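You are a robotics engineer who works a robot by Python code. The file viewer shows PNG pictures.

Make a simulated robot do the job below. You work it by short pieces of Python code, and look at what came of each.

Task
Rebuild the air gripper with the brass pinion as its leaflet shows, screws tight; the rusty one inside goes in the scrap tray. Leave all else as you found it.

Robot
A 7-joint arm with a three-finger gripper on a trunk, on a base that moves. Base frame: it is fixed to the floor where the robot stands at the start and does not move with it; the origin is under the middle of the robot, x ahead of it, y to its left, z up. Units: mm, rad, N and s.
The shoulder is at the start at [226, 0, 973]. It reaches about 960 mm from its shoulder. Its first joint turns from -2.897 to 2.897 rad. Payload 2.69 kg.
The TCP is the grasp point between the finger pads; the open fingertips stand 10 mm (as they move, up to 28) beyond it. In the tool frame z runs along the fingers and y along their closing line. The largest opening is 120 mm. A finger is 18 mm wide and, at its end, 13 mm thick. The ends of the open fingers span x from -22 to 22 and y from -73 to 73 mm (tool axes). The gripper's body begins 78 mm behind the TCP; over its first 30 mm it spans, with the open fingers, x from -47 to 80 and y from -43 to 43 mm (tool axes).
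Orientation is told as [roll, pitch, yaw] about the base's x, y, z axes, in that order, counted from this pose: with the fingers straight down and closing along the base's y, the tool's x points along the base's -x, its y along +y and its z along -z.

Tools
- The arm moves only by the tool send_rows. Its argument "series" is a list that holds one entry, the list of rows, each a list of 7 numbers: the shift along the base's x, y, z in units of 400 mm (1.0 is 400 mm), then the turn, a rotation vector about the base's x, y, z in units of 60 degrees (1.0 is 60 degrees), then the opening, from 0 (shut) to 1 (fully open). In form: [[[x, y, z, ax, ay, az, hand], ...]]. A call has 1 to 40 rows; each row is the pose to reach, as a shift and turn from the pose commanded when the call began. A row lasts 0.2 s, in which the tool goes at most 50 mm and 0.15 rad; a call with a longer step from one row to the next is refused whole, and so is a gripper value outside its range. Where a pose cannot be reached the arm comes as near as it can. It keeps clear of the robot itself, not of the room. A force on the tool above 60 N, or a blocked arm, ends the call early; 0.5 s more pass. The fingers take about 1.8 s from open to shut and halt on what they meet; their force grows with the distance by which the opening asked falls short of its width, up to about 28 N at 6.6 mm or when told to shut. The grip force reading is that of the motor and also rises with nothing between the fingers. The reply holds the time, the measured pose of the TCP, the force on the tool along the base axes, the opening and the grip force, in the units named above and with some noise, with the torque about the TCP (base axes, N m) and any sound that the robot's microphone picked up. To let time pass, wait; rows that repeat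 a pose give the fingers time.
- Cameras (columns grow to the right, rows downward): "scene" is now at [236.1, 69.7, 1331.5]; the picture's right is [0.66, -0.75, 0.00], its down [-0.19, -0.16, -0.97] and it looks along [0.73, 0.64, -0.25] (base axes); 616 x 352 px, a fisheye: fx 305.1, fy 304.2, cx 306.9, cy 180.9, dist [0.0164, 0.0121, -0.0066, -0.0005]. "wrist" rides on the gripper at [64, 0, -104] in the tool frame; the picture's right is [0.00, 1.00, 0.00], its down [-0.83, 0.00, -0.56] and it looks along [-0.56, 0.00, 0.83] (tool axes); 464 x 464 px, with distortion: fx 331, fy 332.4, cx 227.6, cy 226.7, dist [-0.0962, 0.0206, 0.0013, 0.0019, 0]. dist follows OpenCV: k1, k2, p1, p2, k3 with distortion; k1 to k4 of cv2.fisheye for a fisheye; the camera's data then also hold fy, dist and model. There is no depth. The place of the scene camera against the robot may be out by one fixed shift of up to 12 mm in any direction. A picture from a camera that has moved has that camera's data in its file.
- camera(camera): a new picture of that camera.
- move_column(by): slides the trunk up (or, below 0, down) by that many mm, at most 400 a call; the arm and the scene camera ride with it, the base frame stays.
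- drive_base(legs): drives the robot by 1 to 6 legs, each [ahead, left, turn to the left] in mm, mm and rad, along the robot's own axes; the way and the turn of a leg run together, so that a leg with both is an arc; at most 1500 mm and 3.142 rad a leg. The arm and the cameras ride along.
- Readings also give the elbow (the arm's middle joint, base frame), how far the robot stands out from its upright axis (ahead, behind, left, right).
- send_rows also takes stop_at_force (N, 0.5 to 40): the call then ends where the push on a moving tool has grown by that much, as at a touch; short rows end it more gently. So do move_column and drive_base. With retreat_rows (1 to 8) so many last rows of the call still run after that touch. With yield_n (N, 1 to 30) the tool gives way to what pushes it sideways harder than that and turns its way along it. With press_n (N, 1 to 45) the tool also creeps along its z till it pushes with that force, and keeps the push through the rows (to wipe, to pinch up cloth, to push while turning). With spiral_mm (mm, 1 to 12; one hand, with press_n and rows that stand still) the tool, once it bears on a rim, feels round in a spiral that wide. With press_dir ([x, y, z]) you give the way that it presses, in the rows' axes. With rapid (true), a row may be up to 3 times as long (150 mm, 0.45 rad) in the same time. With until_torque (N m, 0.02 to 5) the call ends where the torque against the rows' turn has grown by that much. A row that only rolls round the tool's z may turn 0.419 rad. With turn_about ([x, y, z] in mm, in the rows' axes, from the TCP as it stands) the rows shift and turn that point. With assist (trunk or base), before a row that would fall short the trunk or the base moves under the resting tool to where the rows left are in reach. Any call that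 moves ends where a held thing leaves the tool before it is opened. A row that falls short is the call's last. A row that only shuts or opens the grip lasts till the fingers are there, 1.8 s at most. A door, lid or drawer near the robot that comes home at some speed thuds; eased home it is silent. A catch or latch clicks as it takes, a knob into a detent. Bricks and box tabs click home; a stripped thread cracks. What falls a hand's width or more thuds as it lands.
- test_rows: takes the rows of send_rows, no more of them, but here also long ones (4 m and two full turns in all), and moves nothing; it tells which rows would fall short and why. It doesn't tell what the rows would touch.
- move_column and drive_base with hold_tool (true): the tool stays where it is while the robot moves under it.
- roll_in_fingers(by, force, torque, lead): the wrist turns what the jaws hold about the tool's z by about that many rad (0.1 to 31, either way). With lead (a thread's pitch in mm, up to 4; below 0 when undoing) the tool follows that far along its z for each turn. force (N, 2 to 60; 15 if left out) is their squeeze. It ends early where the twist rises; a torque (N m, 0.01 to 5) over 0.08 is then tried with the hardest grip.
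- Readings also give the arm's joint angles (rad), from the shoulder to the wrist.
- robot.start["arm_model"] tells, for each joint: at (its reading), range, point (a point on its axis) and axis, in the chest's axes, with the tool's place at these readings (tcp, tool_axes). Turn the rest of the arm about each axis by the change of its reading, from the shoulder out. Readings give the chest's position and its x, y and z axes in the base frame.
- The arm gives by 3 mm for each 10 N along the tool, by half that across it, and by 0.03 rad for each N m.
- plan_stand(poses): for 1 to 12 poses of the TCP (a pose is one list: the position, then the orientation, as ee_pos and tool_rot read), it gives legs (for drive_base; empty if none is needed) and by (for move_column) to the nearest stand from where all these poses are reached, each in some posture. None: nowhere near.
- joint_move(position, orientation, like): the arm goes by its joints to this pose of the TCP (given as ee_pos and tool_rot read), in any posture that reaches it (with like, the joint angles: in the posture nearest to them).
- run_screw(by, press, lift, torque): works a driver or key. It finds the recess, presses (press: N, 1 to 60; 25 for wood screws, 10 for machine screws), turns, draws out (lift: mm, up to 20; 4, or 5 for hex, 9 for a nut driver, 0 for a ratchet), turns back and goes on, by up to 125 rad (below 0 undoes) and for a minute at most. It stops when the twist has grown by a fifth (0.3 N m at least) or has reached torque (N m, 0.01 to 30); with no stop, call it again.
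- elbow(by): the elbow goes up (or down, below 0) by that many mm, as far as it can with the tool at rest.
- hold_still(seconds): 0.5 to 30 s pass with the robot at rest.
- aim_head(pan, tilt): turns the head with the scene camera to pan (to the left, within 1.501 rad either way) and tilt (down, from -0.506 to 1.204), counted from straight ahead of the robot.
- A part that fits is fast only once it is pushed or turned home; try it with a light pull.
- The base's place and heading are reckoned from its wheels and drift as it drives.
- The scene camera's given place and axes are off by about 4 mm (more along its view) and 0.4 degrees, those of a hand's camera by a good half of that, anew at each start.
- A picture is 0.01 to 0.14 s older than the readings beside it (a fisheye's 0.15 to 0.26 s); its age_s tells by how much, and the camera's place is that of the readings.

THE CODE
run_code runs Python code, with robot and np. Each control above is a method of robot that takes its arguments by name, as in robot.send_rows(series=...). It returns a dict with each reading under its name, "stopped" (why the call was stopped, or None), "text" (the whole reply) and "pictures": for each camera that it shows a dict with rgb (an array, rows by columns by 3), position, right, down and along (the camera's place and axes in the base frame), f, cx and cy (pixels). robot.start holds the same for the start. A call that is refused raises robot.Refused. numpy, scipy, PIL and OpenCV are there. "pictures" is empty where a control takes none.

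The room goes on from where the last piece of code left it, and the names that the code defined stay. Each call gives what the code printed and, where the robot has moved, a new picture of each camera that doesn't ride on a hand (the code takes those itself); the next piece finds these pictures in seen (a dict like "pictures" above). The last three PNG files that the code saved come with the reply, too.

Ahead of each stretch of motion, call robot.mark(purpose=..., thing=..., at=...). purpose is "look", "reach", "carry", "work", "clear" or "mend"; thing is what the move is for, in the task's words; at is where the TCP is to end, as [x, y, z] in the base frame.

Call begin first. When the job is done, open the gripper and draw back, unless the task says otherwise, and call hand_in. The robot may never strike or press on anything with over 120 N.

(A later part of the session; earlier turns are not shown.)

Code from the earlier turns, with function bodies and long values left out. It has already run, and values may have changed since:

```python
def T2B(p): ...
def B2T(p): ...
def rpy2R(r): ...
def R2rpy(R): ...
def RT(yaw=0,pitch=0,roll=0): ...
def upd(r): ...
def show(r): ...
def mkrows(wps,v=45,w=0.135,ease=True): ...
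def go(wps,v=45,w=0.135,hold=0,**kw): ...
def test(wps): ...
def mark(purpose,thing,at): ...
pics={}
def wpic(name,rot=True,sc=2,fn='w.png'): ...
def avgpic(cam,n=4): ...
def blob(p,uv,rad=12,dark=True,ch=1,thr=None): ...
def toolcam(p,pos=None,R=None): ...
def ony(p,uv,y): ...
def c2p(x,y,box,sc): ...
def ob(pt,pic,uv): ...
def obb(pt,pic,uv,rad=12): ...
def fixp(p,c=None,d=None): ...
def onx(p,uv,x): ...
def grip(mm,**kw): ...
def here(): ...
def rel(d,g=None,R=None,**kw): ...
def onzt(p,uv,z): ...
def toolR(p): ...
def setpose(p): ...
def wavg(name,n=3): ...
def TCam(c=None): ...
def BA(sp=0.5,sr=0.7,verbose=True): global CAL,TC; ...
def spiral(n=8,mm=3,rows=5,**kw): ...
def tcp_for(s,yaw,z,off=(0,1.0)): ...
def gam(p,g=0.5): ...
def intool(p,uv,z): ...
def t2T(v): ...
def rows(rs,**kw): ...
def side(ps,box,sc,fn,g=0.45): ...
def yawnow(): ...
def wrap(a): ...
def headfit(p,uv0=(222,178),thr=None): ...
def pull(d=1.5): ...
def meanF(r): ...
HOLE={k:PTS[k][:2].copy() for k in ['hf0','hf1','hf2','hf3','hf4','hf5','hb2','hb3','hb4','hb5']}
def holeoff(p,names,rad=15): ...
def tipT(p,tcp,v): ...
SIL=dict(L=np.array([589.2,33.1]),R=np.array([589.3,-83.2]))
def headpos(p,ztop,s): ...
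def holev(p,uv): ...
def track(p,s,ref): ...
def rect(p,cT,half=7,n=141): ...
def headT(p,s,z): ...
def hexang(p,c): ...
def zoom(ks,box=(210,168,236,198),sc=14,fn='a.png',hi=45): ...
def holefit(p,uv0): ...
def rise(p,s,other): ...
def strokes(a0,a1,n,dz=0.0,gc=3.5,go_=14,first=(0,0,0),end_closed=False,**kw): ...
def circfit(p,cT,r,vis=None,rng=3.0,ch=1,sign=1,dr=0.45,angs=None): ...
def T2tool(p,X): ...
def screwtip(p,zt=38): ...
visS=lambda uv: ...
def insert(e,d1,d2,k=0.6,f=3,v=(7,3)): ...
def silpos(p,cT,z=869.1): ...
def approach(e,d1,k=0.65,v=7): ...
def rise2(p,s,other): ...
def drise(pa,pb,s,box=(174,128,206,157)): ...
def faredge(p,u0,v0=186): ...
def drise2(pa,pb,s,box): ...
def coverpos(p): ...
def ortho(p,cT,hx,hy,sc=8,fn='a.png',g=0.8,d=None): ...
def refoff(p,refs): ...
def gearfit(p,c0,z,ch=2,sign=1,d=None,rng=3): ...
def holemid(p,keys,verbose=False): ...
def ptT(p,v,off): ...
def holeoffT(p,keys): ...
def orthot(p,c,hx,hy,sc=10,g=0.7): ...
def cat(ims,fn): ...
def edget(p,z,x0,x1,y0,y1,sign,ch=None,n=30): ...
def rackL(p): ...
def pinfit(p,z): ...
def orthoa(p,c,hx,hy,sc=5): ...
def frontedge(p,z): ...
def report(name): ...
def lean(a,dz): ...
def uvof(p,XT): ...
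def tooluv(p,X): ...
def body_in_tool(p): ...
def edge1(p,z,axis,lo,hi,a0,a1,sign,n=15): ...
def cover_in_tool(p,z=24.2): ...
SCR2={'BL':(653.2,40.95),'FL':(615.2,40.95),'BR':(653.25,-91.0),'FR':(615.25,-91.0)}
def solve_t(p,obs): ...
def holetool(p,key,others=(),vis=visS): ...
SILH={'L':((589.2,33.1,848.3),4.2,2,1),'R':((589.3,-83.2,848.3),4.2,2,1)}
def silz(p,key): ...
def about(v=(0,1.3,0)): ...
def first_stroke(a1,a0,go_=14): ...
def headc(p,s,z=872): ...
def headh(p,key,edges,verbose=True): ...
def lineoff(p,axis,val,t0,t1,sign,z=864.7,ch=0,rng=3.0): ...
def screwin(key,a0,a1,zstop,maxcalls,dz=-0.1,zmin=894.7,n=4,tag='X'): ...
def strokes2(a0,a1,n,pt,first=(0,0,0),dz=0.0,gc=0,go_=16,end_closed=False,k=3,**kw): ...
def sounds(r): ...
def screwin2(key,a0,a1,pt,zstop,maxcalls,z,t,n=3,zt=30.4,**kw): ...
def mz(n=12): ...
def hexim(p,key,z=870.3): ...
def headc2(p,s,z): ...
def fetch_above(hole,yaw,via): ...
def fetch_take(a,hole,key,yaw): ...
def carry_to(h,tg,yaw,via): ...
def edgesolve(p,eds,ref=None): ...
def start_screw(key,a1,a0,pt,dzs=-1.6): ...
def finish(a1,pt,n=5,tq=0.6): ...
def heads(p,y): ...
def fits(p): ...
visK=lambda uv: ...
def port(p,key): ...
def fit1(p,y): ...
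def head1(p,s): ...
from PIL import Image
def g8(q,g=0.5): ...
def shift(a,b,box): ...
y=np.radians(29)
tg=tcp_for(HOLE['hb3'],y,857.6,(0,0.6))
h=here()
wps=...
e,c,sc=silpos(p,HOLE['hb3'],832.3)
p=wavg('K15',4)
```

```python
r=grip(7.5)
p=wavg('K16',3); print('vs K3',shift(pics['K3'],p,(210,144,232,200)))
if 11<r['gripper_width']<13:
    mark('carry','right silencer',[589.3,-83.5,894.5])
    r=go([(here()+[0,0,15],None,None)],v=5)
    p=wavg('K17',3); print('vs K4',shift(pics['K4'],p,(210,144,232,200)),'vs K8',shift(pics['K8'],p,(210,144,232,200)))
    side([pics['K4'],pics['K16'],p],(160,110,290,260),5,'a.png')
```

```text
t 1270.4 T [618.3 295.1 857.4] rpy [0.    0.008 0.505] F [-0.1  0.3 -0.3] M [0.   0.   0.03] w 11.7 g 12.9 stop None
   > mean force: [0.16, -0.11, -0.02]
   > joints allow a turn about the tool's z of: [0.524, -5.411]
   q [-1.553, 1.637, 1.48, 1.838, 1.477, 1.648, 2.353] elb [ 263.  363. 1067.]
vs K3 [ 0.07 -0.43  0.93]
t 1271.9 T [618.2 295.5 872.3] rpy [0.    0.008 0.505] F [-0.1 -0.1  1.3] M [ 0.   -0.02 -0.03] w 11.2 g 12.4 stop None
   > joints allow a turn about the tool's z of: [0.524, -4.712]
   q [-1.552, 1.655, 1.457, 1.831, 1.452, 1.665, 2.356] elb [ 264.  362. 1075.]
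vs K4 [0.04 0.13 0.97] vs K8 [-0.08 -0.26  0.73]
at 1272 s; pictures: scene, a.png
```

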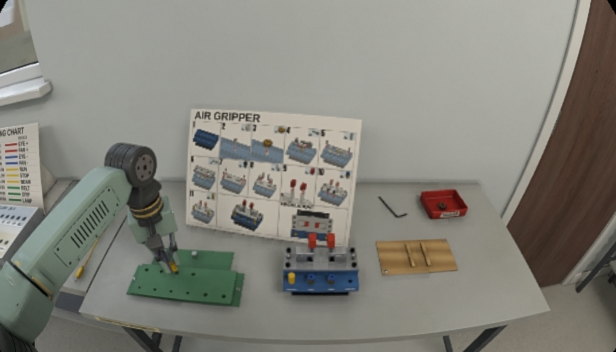

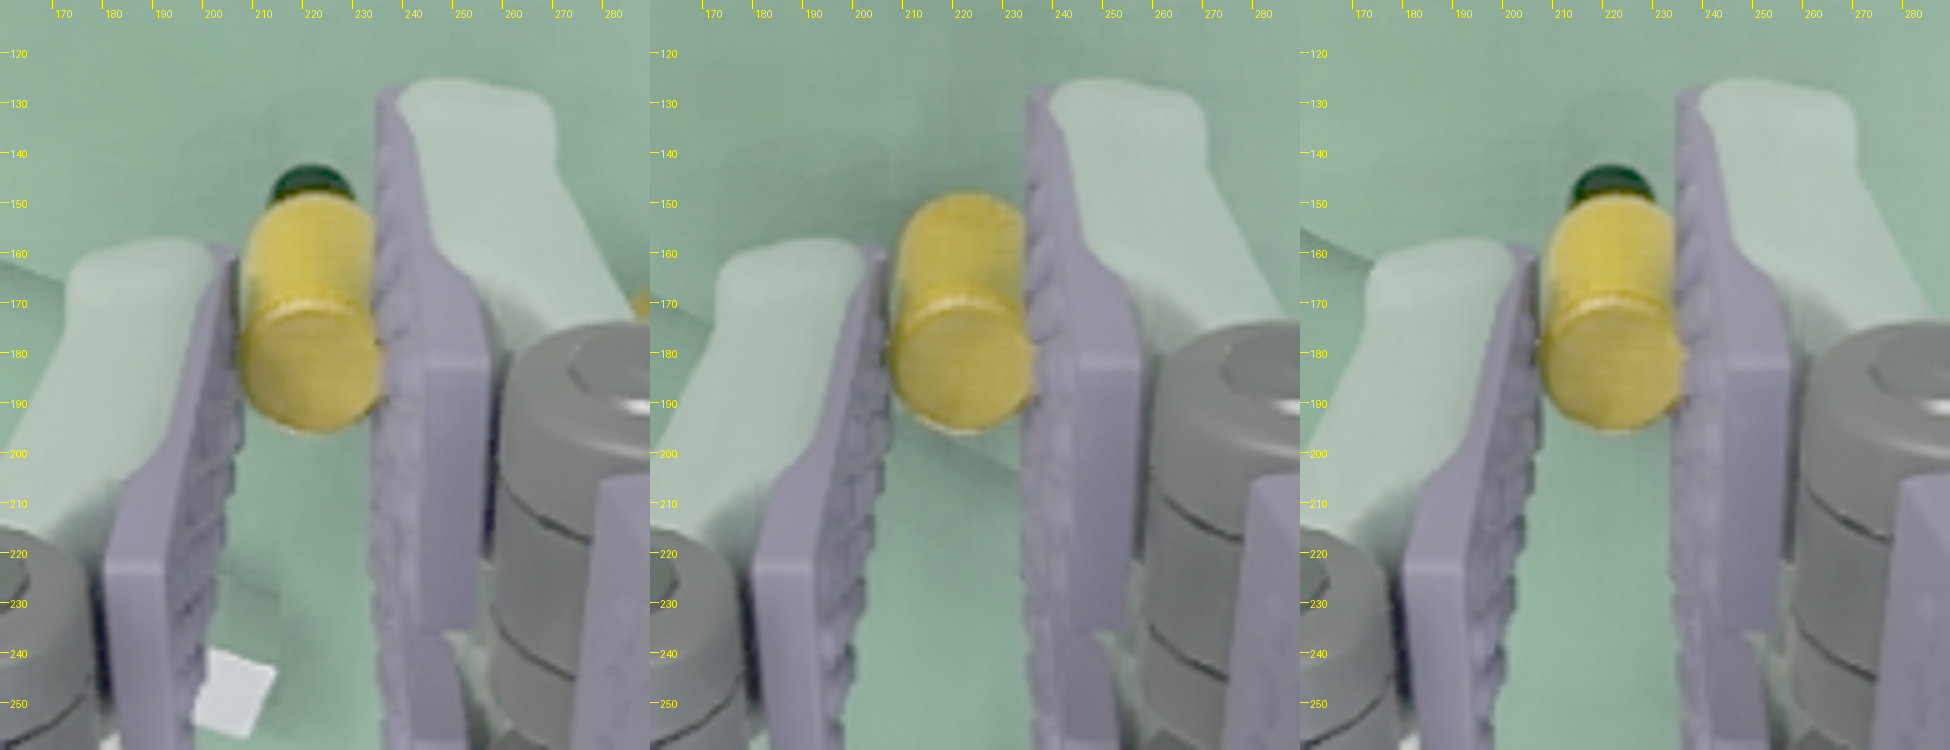

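```python
tg=tcp_for(SIL['R'],y,918,(0.2,0.55))
wps=[(np.array([612,262,905.]),RT(y),None),(np.array([590,110,935.]),RT(y),None),(np.array([588,-35,935.]),RT(y),None),(np.r_[tg[:2],928],RT(y),None),(np.r_[tg[:2],918],RT(y),None)]
test(wps)
r=go(wps,v=[25,42,40,20,6])
p=wavg('K18',4)
Image.fromarray(g8(p)).resize((928,928),Image.LANCZOS).save('a.png')
print(uvof(p,SILH['R'][0]),uvof(pics['K5'],SILH['L'][0]))
e=port(p,'R'); port(pics['K5'],'L')
print('sil',shift(pics['K5'],p,(210,152,232,200)))
side([pics['K5'],p],(160,110,290,260),5,'b.png')
```

```text
every row is in reach
t 1275.5 T [589.7 -84.5 917. ] rpy [-0.004 -0.001  0.503] F [-0.1  0.1  0.1] M [-0.03 -0.04 -0.01] w 11.2 g 12.5 stop None
   > joints allow a turn about the tool's z of: [1.745, -4.363]
   q [-0.915, 1.888, 1.393, 2.197, 1.211, 1.522, 1.344] elb [ 460.  257. 1156.]
[224.37 143.65] [225.27 144.05]
plain [ 0.36  0.89 69.36] 0.31 n 1 shift [-0.16 -0.24  0.  ] 0.0 port in tool [ 0.36  0.89 69.36]
plain [ 0.35  0.23 70.71] 0.35 n 3 shift [ 0.27 -1.33 -0.01] 0.59 port in tool [-0.34  0.16 70.72]
sil [ 0.27 -0.16  0.91]
at 1276 s; pictures: scene, a.png, b.png
```

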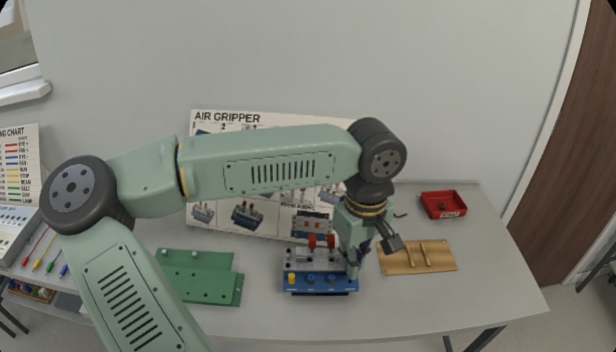

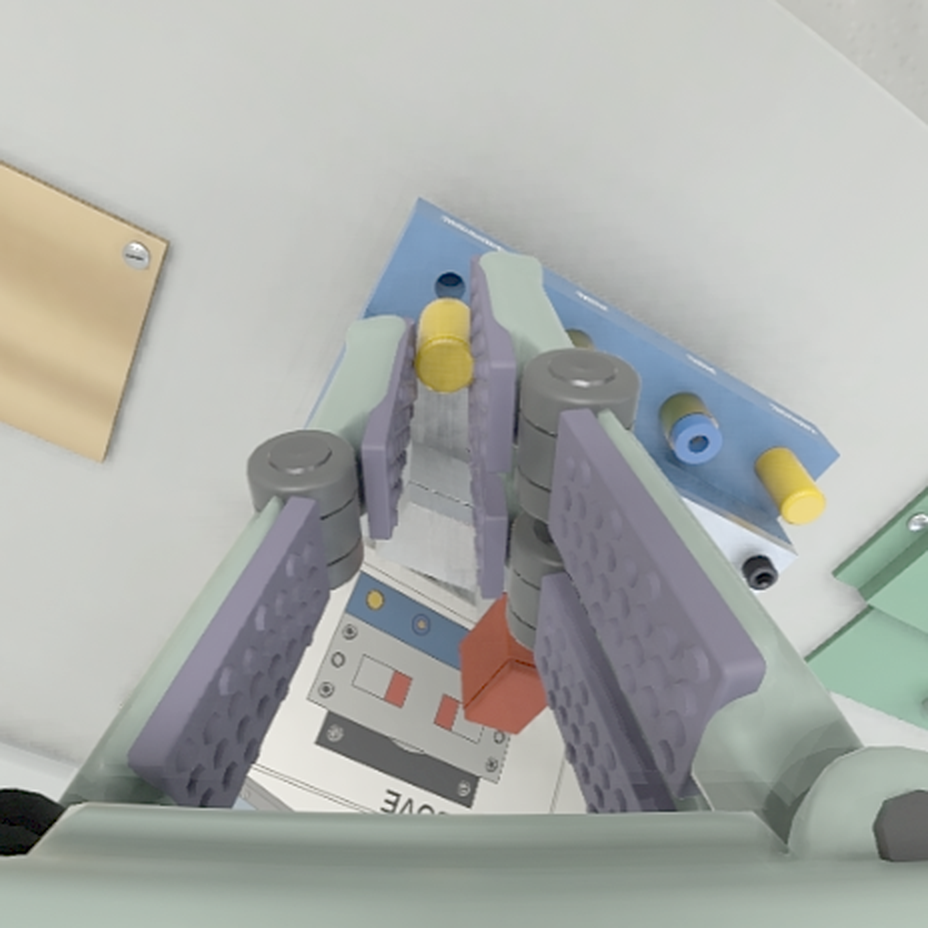

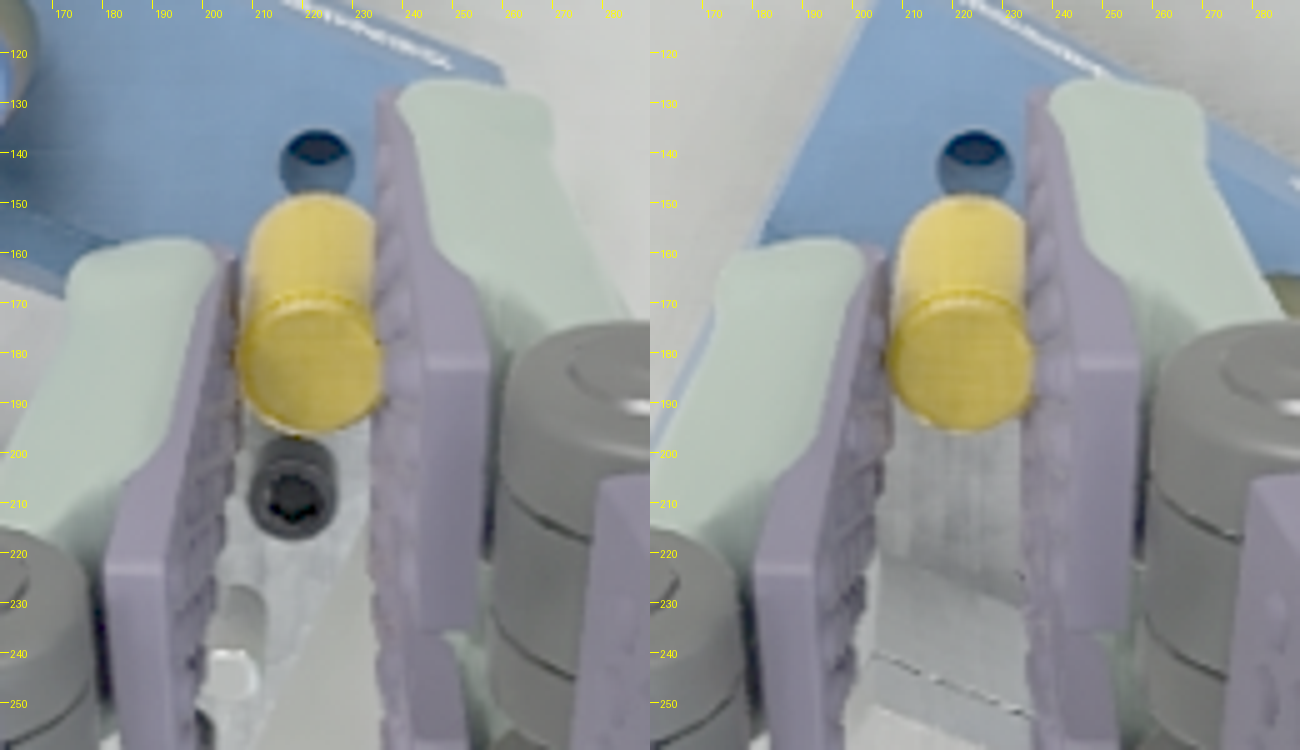

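```python
r=approach((0.1,0.2),15,k=0.6,v=6)
p=wavg('K19',4)
e=port(p,'R')
for q in (pics['K18'],p): print('fit-5',fit1(q,-5.2).round(2),'silL',silpos(q,SIL['L'])[0].round(2))
side([pics['K6'],p],(160,110,290,260),5,'b.png')
```

```text
t 1276.7 T [589.3 -86.  904.2] rpy [-0.004  0.001  0.502] F [-0.3 -1.   0. ] M [-0.01  0.03  0.03] w 11.2 g 13.1 stop None
   > joints allow a turn about the tool's z of: [1.745, -4.363]
   q [-0.913, 1.874, 1.424, 2.211, 1.241, 1.501, 1.335] elb [ 464.  253. 1151.]
plain [-0.29  0.89 55.6 ] 0.07 n 1 shift [ 0.4  -1.12  0.  ] 0.0 port in tool [-0.29  0.89 55.6 ]
fit-5 [-38.08  69.9   54.11] silL [-55.9  102.69  48.69]
fit-5 [-39.28  69.95  40.27] silL [-57.25 102.93  34.82]
at 1277 s; pictures: scene, b.png
```

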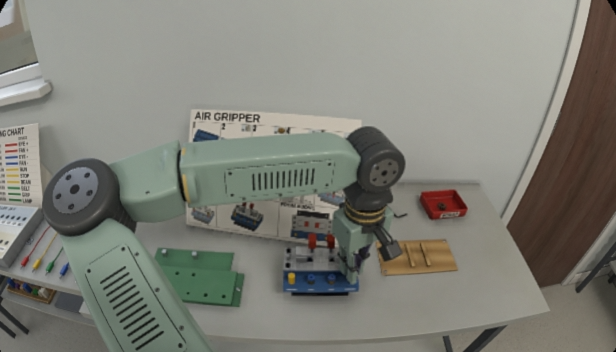

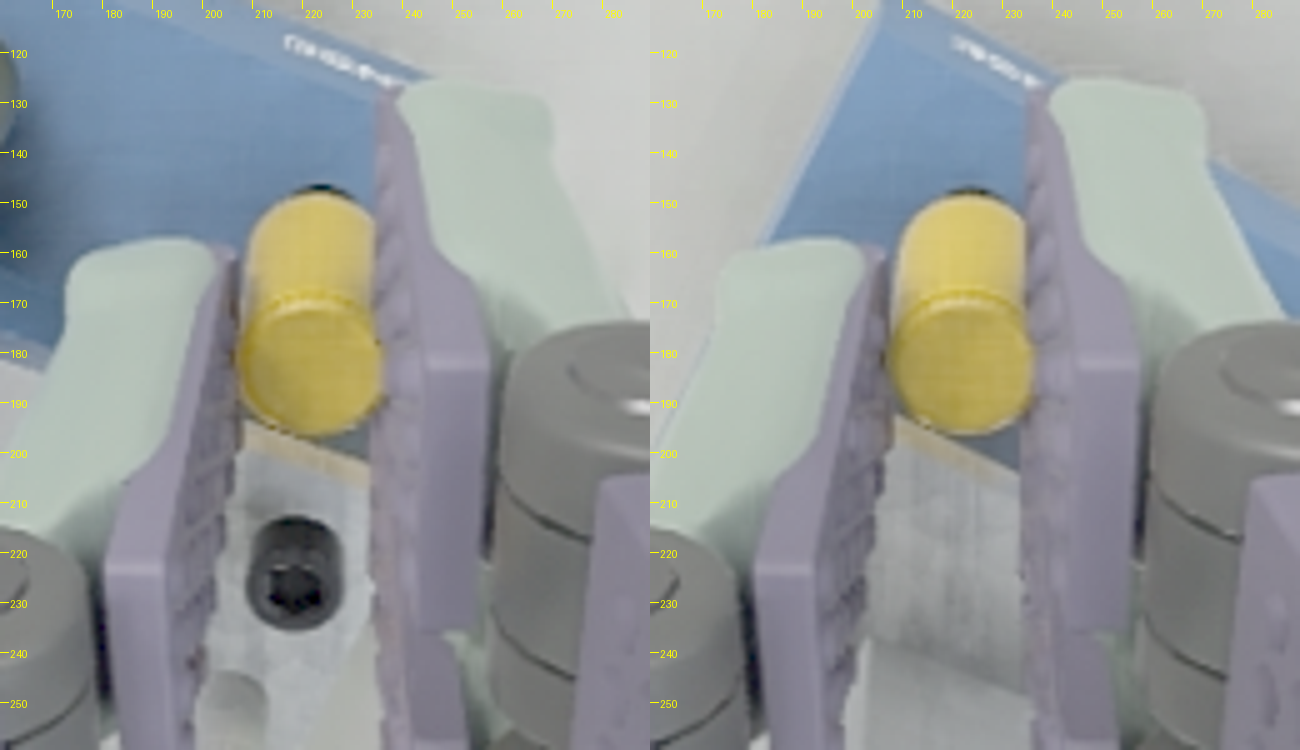

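```python
mark('work','right silencer',[589.3,-84.5,893.8])
d=t2T((-0.15,0.1,0)); d[2]=0
r=go([(here()+d+[0,0,-9.3],None,None)],v=3,stop_at_force=4)
p=wavg('K20',4)
for q in (pics['K19'],p): print('fit-5',fit1(q,-5.2).round(2),'silL',silpos(q,SIL['L'])[0].round(2))
print('sil',shift(pics['K19'],p,(210,152,232,200)))
side([pics['K8'],p],(160,110,290,260),5,'b.png')
```

```text
t 1278.2 T [590.2 -83.8 893.8] rpy [-0.004  0.001  0.502] F [0.4 0.7 1.2] M [0.01 0.04 0.  ] w 11.2 g 13.2 stop None
   > joints allow a turn about the tool's z of: [1.745, -4.363]
   q [-0.909, 1.864, 1.445, 2.218, 1.262, 1.489, 1.332] elb [ 462.  257. 1146.]
fit-5 [-39.28  69.95  40.27] silL [-57.25 102.93  34.82]
fit-5 [-38.3   69.29  30.25] silL [-56.32 102.25  24.79]
sil [-0.2   0.58  0.9 ]
at 1278 s; pictures: scene, b.png
```

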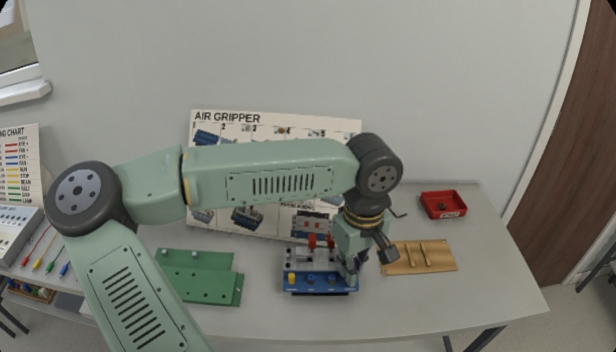

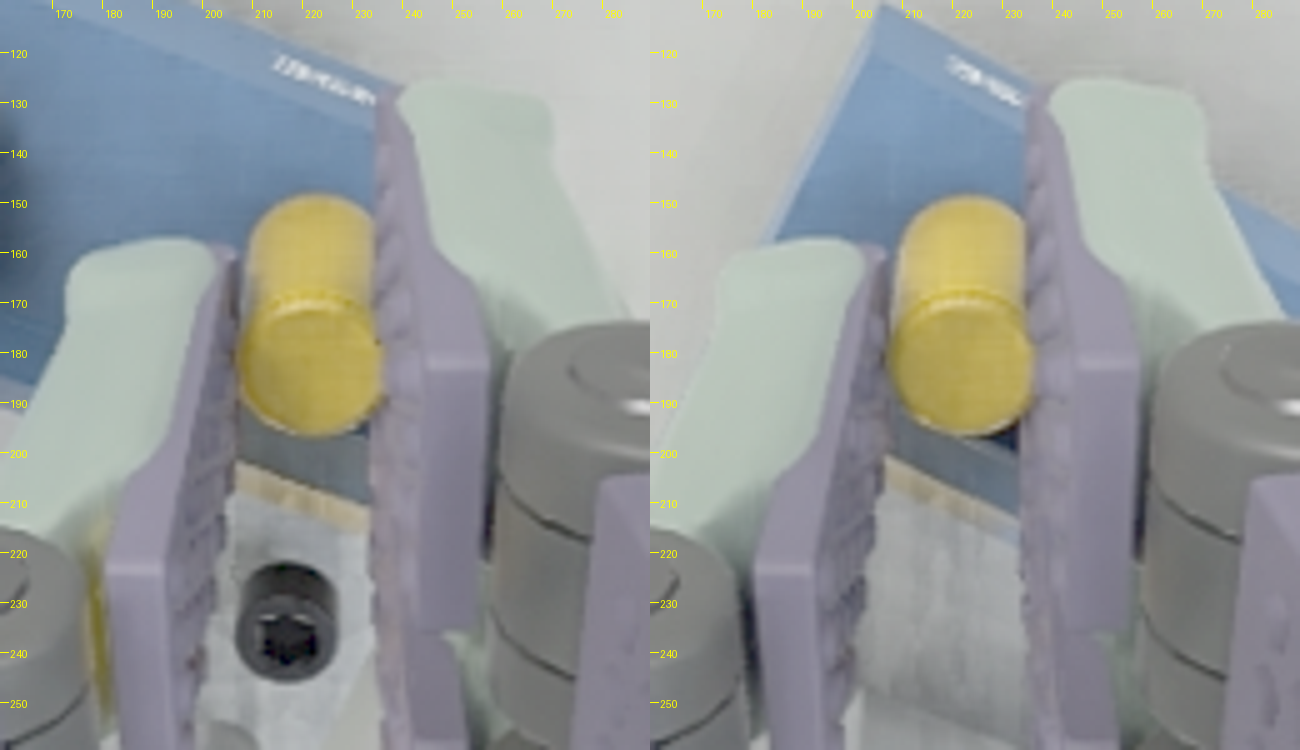

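```python
r=go([(here()+[0,0,-4.7],None,None)],v=1.6,hold=2)
p=wavg('K21',4)
print('sil',shift(pics['K20'],p,(210,152,232,200)),'edge',shift(pics['K20'],p,(208,197,232,230)),'label',shift(pics['K20'],p,(195,100,233,135)))
side([pics['K20'],p],(160,110,290,260),5,'b.png')
```

```text
t 1279.7 T [589.3 -83.4 892.3] rpy [-0.003 -0.005  0.503] F [ 0.4  0.9 10.1] M [ 0.08 -0.02  0.04] w 11.2 g 12.3 stop None
   > mean force: [-0.41, 0.8, 10.49]
   > joints allow a turn about the tool's z of: [1.745, -4.363]
   > heard: snap
   q [-0.909, 1.864, 1.449, 2.22, 1.269, 1.487, 1.328] elb [ 463.  255. 1150.]
sil [-0.08  0.06  0.99] edge [-0.08  0.32  1.  ] label [ 0.08 -0.41  0.99]
at 1280 s; pictures: scene, b.png
```

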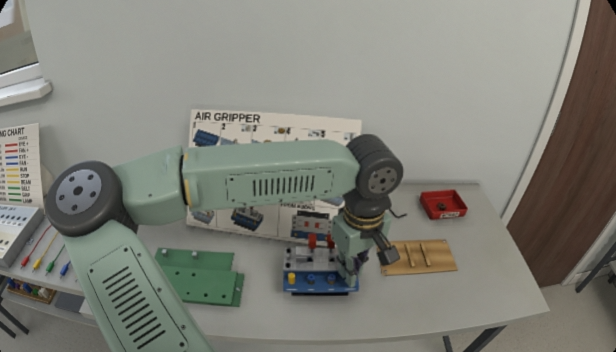

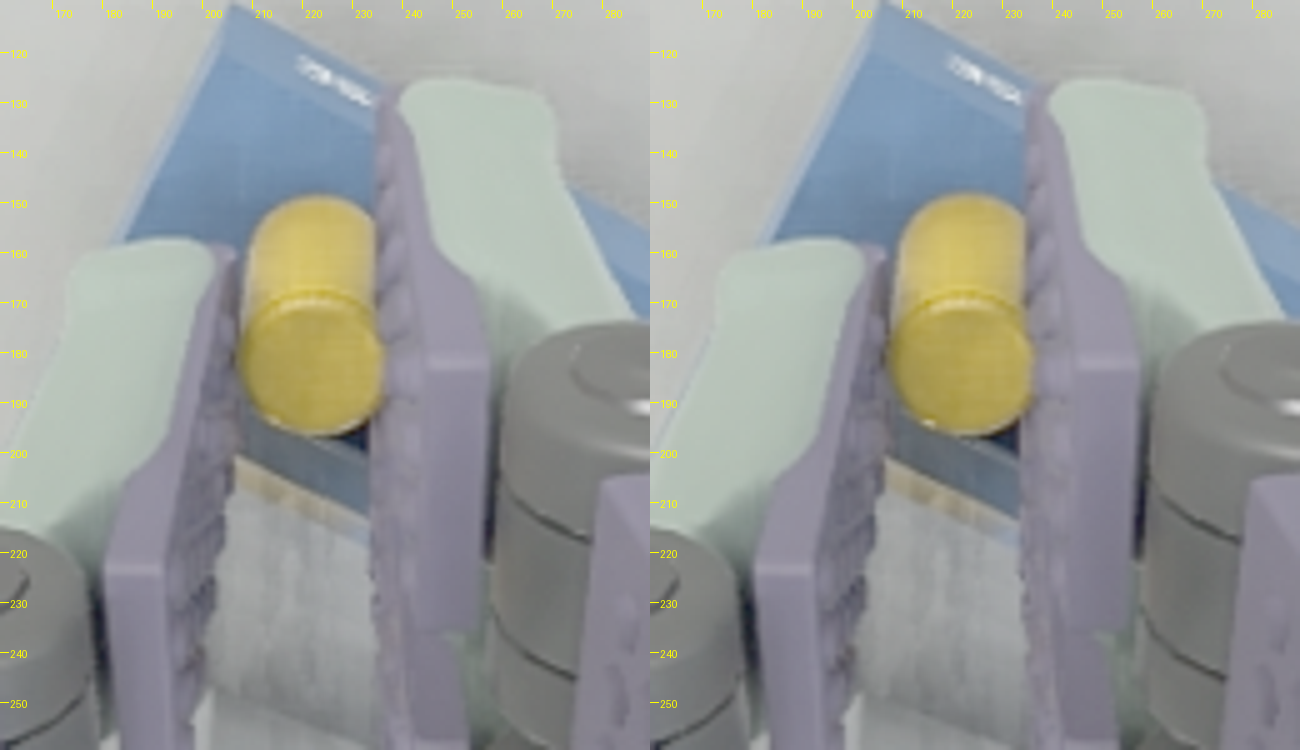

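```python
r=go([(here()+[0,0,5.4],None,None)],v=1.4,hold=3)
p=wavg('K22',4)
print('sil',shift(pics['K20'],p,(210,152,232,200)),'edge',shift(pics['K20'],p,(208,197,232,230)),'label',shift(pics['K20'],p,(195,100,233,135)))
```

```text
t 1281.6 T [589.5 -83.4 892.4] rpy [-0.001 -0.003  0.503] F [-0.1  1.9 -3.2] M [ 0.07 -0.02 -0.02] w 11.2 g 13.0 stop None
   > mean force: [-0.37, 0.37, -3.37]
   > joints allow a turn about the tool's z of: [1.745, -4.363]
   q [-0.909, 1.864, 1.447, 2.218, 1.265, 1.489, 1.33] elb [ 463.  255. 1150.]
sil [-0.08  0.07  0.99] edge [0.04 0.11 1.  ] label [ 0.07 -0.53  0.99]
at 1282 s; pictures: scene
```

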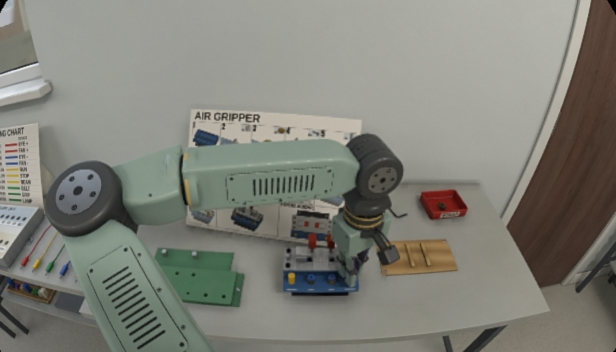

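```python
mark('clear','right silencer',[589.4,-83.5,908])
r=grip(16.5)
p=wavg('K23',3)
h=here(); tg=tcp_for(SIL['L'],y,894.6,(0,0.6))
r=go([(h+[0,0,15],None,21)],v=7)
mark('reach','left silencer',tg)
r=go([(np.array([589.3,-60,912.]),RT(y),22),(np.r_[tg[0],tg[1]-12,911],RT(y),22),(np.r_[tg[:2],906],RT(y),22)],v=[24,35,10])
p=wavg('K24',4)
print([np.round(x,2) for x in silpos(p,SIL['L'])], 'screw',head1(p,SCR2['FL']).round(2))
Image.fromarray(g8(p)).resize((928,928),Image.LANCZOS).save('a.png')
side([pics['K23'],pics['K13']],(160,110,290,260),5,'b.png')
```

```text
t 1282.2 T [589.7 -85.1 894.7] rpy [-0.001 -0.003  0.503] F [-0.  -0.4  0.8] M [-0.01 -0.01  0.  ] w 17.0 g 0.0 stop None
   > mean force: [-0.4, 0.18, -1.27]
   > joints allow a turn about the tool's z of: [1.745, -4.363]
   q [-0.908, 1.866, 1.445, 2.217, 1.262, 1.491, 1.33] elb [ 463.  254. 1150.]
t 1283.5 T [588.9 -82.8 907.8] rpy [-0.002 -0.002  0.504] F [ 0.1 -0.3 -0.2] M [-0.03 -0.    0.04] w 20.1 g 0.1 stop None
   > joints allow a turn about the tool's z of: [1.745, -4.363]
   q [-0.916, 1.88, 1.41, 2.208, 1.229, 1.511, 1.339] elb [ 460.  256. 1151.]
t 1285.2 T [590.6  32.  907.3] rpy [0.001 0.007 0.512] F [-0.7 -0.3 -0.2] M [ 0.01 -0.01  0.02] w 22.1 g 0.2 stop None
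   > joints allow a turn about the tool's z of: [1.396, -1.745]
   q [-1.225, 1.808, 1.377, 2.225, 1.258, 1.578, 1.611] elb [ 374.  321. 1130.]
[array([-0.17,  2.05, 38.95]), array([589.6 ,  33.42, 868.6 ]), np.float64(0.29)] screw [-25.31  -3.96  37.17]
at 1285 s; pictures: scene, a.png, b.png
```

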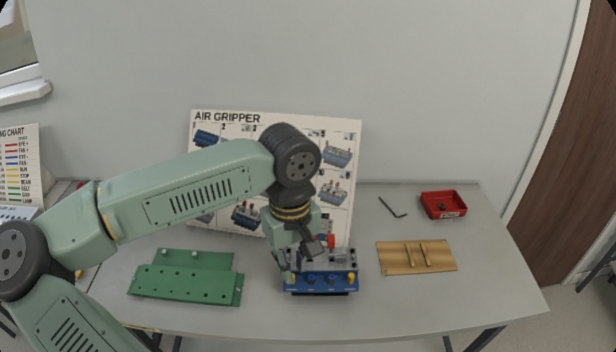

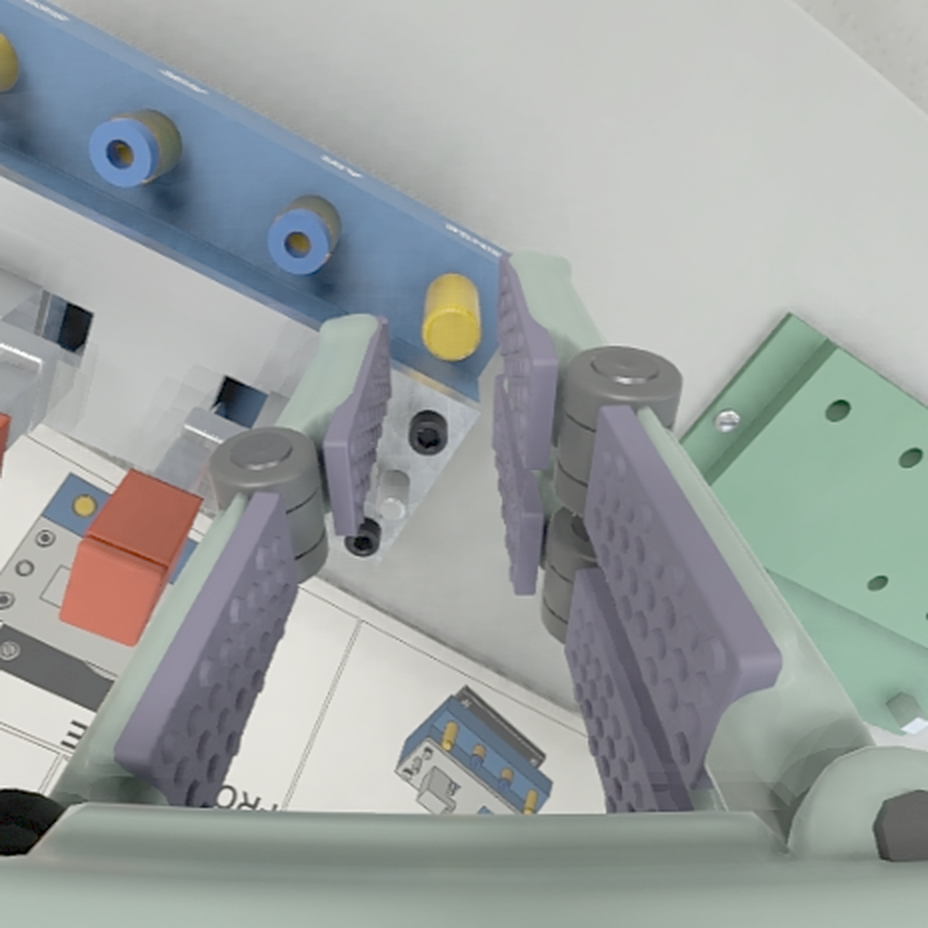

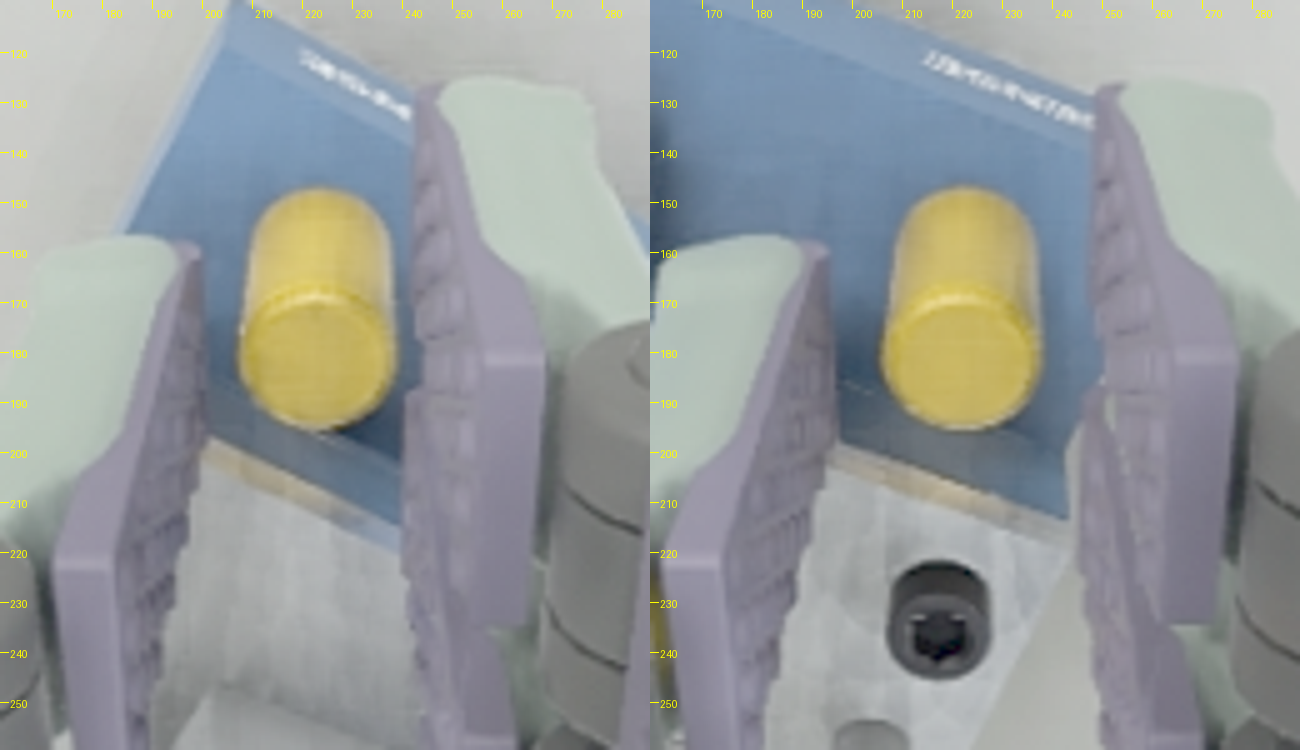

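```python
d=t2T((0.0,1.0,0)); d[2]=0
r=go([(here()+d+[0,0,-12.5],None,17.5)],v=4.5,stop_at_force=4)
p=wavg('K25',4)
print([np.round(x,2) for x in silpos(p,SIL['L'])], 'screw',head1(p,SCR2['FL']).round(2))
print('vs K23',shift(pics['K23'],p,(205,144,240,195)),'vs K15',shift(pics['K15'],p,(210,152,234,192)),'vs K8',shift(pics['K8'],p,(210,152,232,192)))
side([pics['K23'],p],(160,110,290,260),5,'b.png')
```

```text
t 1286.5 T [590.4  31.5 895.4] rpy [0.001 0.007 0.512] F [ 0.4  0.8 -0.1] M [ 0.02 -0.03  0.02] w 18.2 g 0.1 stop None
   > joints allow a turn about the tool's z of: [1.396, -1.92]
   q [-1.225, 1.796, 1.405, 2.238, 1.286, 1.562, 1.607] elb [ 379.  322. 1126.]
[array([-0.1 ,  0.75, 26.94]), array([590.4 ,  32.54, 868.6 ]), np.float64(0.24)] screw [-25.23  -4.62  25.17]
vs K23 [ 0.18 -3.02  0.95] vs K15 [ 1.95 -4.86  0.69] vs K8 [-3.9   5.23  0.73]
at 1287 s; pictures: scene, b.png
```

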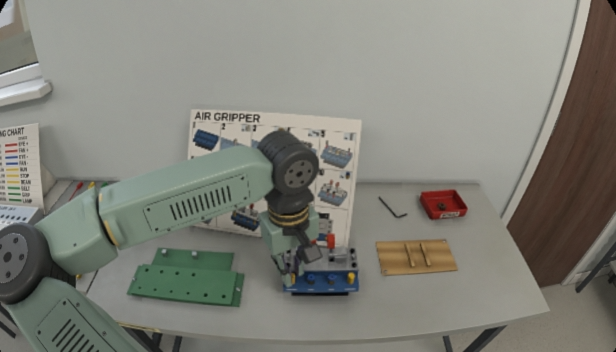

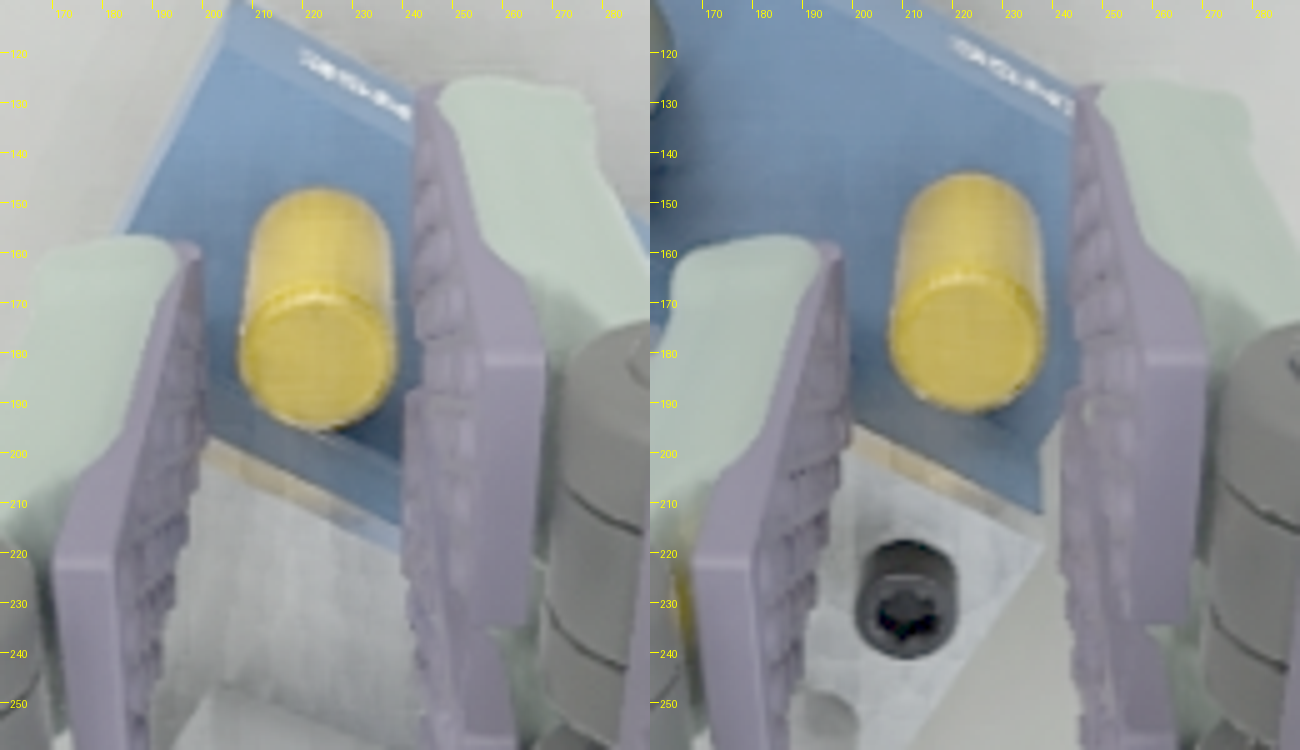

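```python
def locL(p):
    obs=[]
    for yy in (-5.2,-45.3):
        c=(589.25,yy,863.3); obs.append((np.array(c),circfit(p,c,2.9,ch=2,rng=3)[0]))
    s=SCR2['FL']; c=(s[0],s[1],870.2); obs.append((np.array(c),circfit(p,c,4.95,ch=1,angs=yawnow()+np.linspace(-1.3,1.3,30))[0]))
    c=(589.2,33.1,868.6); obs.append((np.array(c),circfit(p,c,6.7,ch=2,angs=yawnow()+np.linspace(-1.2,1.2,40))[0]))
    t,res=solve_t(p,obs); return T2tool(p,np.array(c)+t).round(2),round(res,2)
for k in ['S14','S15','K8','K9','K10','K12','K13','K24','K25']: print(k,pics[k]['ee'].round(1),locL(pics[k]))
```

```text
S14 [588.1  32.3 894.2] (array([-0.32, -0.28, 25.28]), np.float64(0.36))
S15 [590.   32.3 893.8] (array([-0.45,  0.57, 25.68]), np.float64(0.28))
K8 [589.   32.6 894.4] (array([-0.52, -0.  , 26.27]), np.float64(0.42))
K9 [589.2  32.4 892.9] (array([-0.3 ,  0.47, 24.95]), np.float64(0.4))
K10 [589.1  32.  894.2] (array([-0.71,  0.58, 25.86]), np.float64(0.44))
K12 [589.1  32.5 892.7] (array([-0.52,  0.51, 25.33]), np.float64(0.46))
K13 [589.4  33.2 893.5] (array([ 0.01,  0.49, 25.41]), np.float64(0.55))
K24 [590.6  32.  907.3] (array([ 0.51,  1.86, 39.06]), np.float64(0.52))
K25 [590.4  31.5 895.4] (array([ 0.66,  0.98, 26.97]), np.float64(0.66))
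at 1287 s; pictures: none, as the robot has not moved
```

```python
d=t2T((0.9,0.3,0)); d[2]=-1.4
r=rows([(d[0],d[1],d[2],0,17.5),(d[0],d[1],d[2],0,17.5),(d[0],d[1],d[2],0,7.5),(d[0],d[1],d[2],0,7.5),(d[0],d[1],d[2],0,7.5)]); show(r)
p=wavg('K26',4); print(locL(p))
side([pics['K22'],p],(160,110,290,260),5,'b.png')
```

```text
t 1288.0 T [588.5  31.5 892.7] rpy [0.003 0.004 0.513] F [-0.2 -0.3  0.4] M [-0.01 -0.04  0.02] w 11.3 g 13.1 stop None
   > mean force: [-0.16, 0.42, 0.56]
   > joints allow a turn about the tool's z of: [1.396, -1.92]
   > heard: pop
   q [-1.225, 1.794, 1.408, 2.243, 1.29, 1.559, 1.602] elb [ 377.  322. 1125.]
(array([-0.7 ,  1.01, 25.52]), np.float64(0.52))
at 1288 s; pictures: scene, b.png
```

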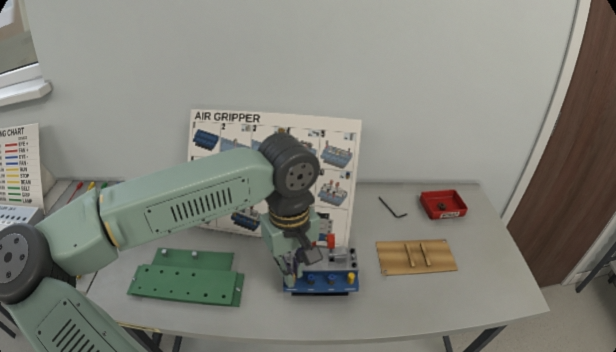

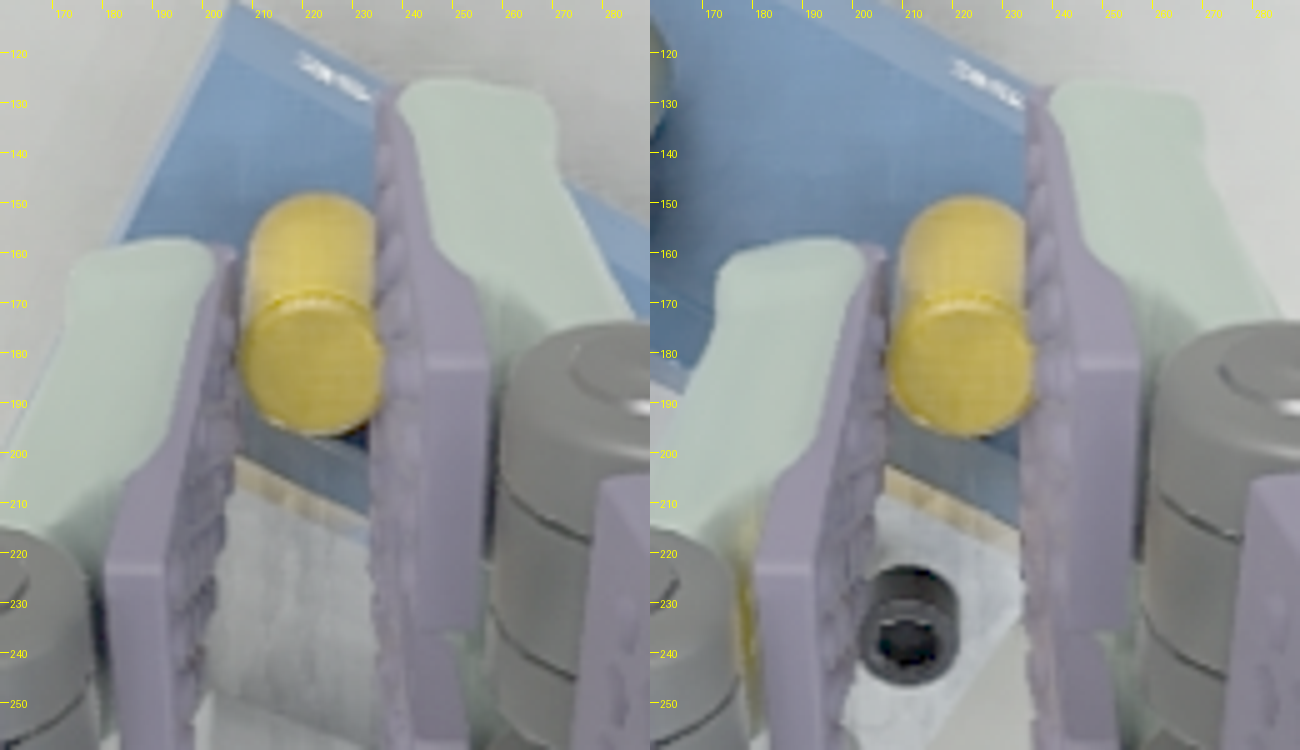

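```python
mark('mend','left silencer',[589,32.3,893.5])
r=go([(here()+[0,0,7.5],None,None)],v=4)
p=wavg('K27',4); print(locL(p),locL(pics['K11']),locL(pics['K6']))
print('sil',shift(pics['K19'],p,(210,152,232,192)))
side([pics['K11'],pics['K19'],p],(160,110,290,260),5,'b.png')
```

```text
t 1289.1 T [588.4  33.  900.6] rpy [0.001 0.004 0.513] F [0.7 0.9 0. ] M [ 0.01 -0.   -0.01] w 11.3 g 13.0 stop None
   > joints allow a turn about the tool's z of: [1.396, -1.745]
   q [-1.229, 1.801, 1.388, 2.239, 1.272, 1.569, 1.604] elb [ 374.  324. 1128.]
(array([-1.26,  0.82, 30.77]), np.float64(1.41)) (array([-1.77,  0.38, 33.54]), np.float64(1.99)) (array([-0.78,  1.45, 32.32]), np.float64(1.63))
sil [1.07 0.24 0.94]
at 1289 s; pictures: scene, b.png
```

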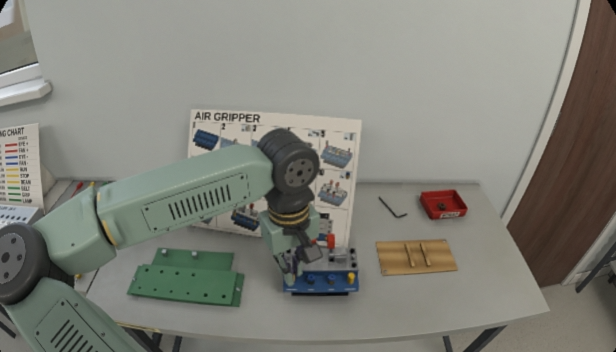

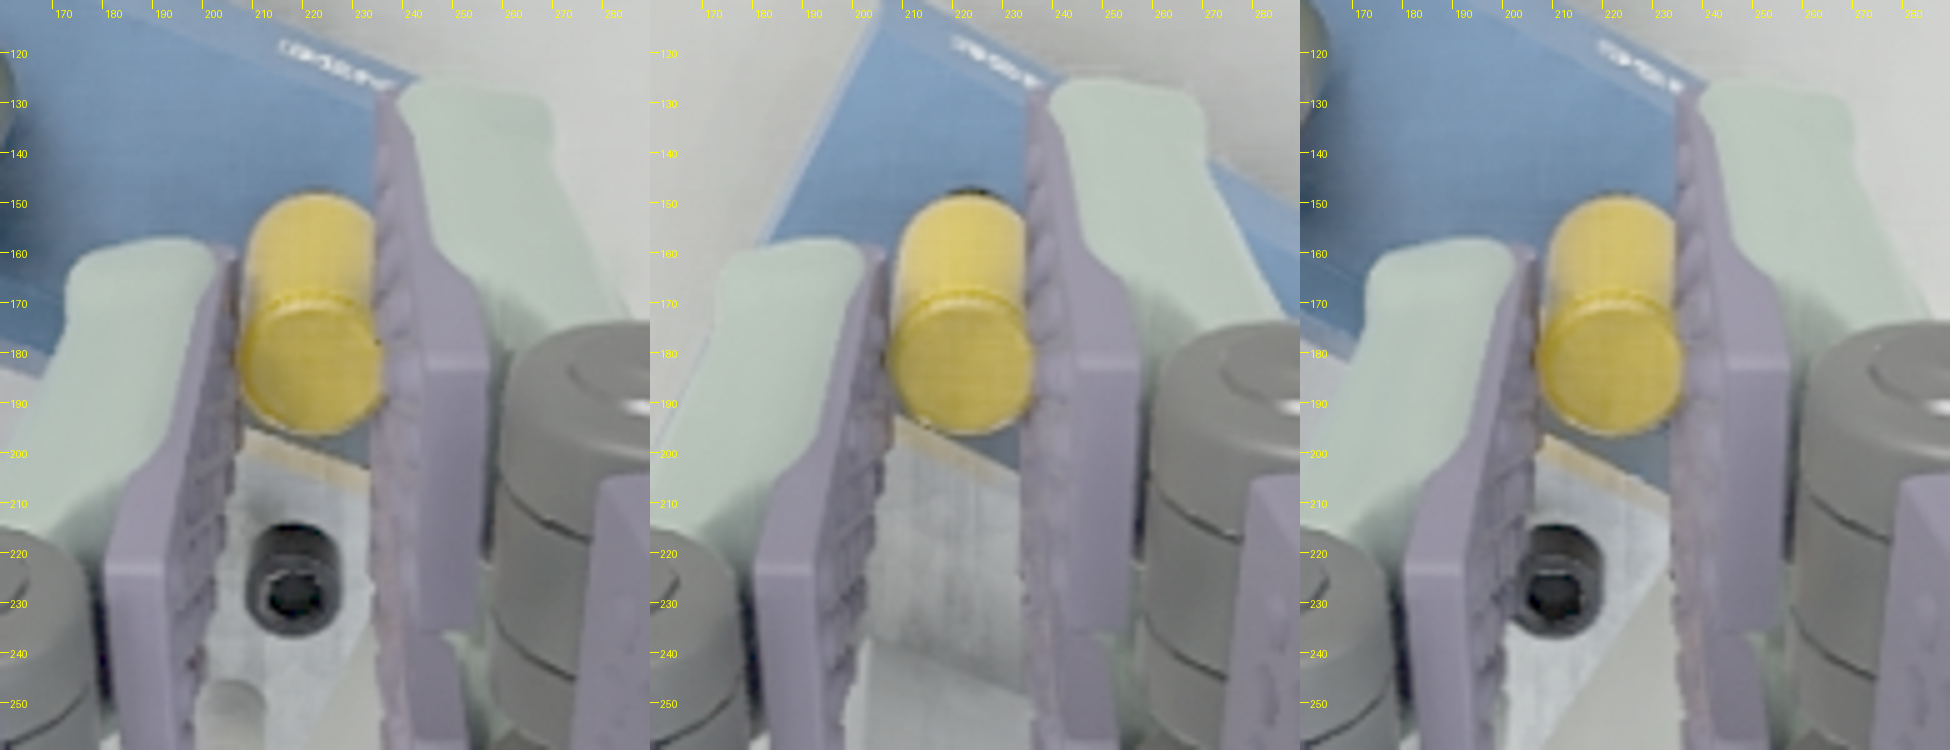

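```python
r=go([(here()+[0,0,-7.8],None,None)],v=3,stop_at_force=4)
if here()[2]<895.5:
    r=go([(here()+[0,0,-4.7],None,None)],v=1.6,hold=2)
p=wavg('K28',4); print(locL(p))
```

```text
t 1291.0 T [587.5  31.5 892.3] rpy [0.003 0.004 0.513] F [ 0.5  0.5 -4.6] M [-0.01 -0.03 -0.01] w 11.3 g 12.9 stop stopped in row 5: the force on the tool changed by as much as was asked; the commanded pose now lies on the row's line, as far along as the tool got
   > joints allow a turn about the tool's z of: [1.396, -2.094]
   > heard: snap
   > stopped in row 5: the force on the tool changed by as much as was asked; the commanded pose now lies on the row's line, as far along as the tool got
   q [-1.227, 1.794, 1.407, 2.244, 1.288, 1.56, 1.602] elb [ 374.  321. 1122.]
t 1292.4 T [587.5  31.5 892.3] rpy [0.003 0.004 0.513] F [-0.4  0.7  2.1] M [0.03 0.01 0.02] w 11.3 g 13.2 stop None
   > mean force: [-0.16, -0.08, 2.65]
   > joints allow a turn about the tool's z of: [1.396, -2.094]
   q [-1.225, 1.794, 1.407, 2.243, 1.29, 1.56, 1.602] elb [ 377.  327. 1125.]
(array([-0.52,  0.75, 25.3 ]), np.float64(0.53))
at 1292 s; pictures: scene
```

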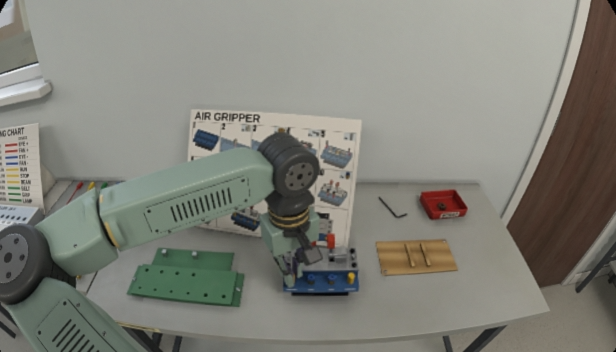

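```python
mark('clear','air gripper',[530,5,1020])
r=grip(16.5)
h=here()
wps=[(h+[0,0,16],None,22),(np.array([570,26,960.]),None,45),(np.array([530,5,1020.]),None,120)]
test(wps)
r=go(wps,v=[7,22,16],hold=2)
p=wavg('END',5)
Image.fromarray(g8(p,0.7)).resize((1392,1392),Image.LANCZOS).save('a.png')
```

```text
t 1293.2 T [588.3  30.3 892.3] rpy [0.003 0.004 0.513] F [-1.6  1.2  3.2] M [-0.03 -0.   -0.04] w 16.4 g 0.0 stop None
   > mean force: [-0.62, 0.31, 1.7]
   > joints allow a turn about the tool's z of: [1.396, -2.094]
   q [-1.225, 1.792, 1.408, 2.246, 1.292, 1.559, 1.599] elb [ 377.  327. 1125.]
every row is in reach
t 1296.9 T [ 528.8    7.  1018.6] rpy [0.003 0.002 0.508] F [ 0.5 -1.   0.4] M [0.   0.01 0.  ] w 119.4 g 0.0 stop None
   > mean force: [0.2, 0.08, -0.1]
   > joints allow a turn about the tool's z of: [1.571, -0.349]
   q [-1.272, 1.936, 1.044, 2.251, 0.949, 1.717, 1.517] elb [ 354.  314. 1183.]
at 1297 s; pictures: scene, a.png
```

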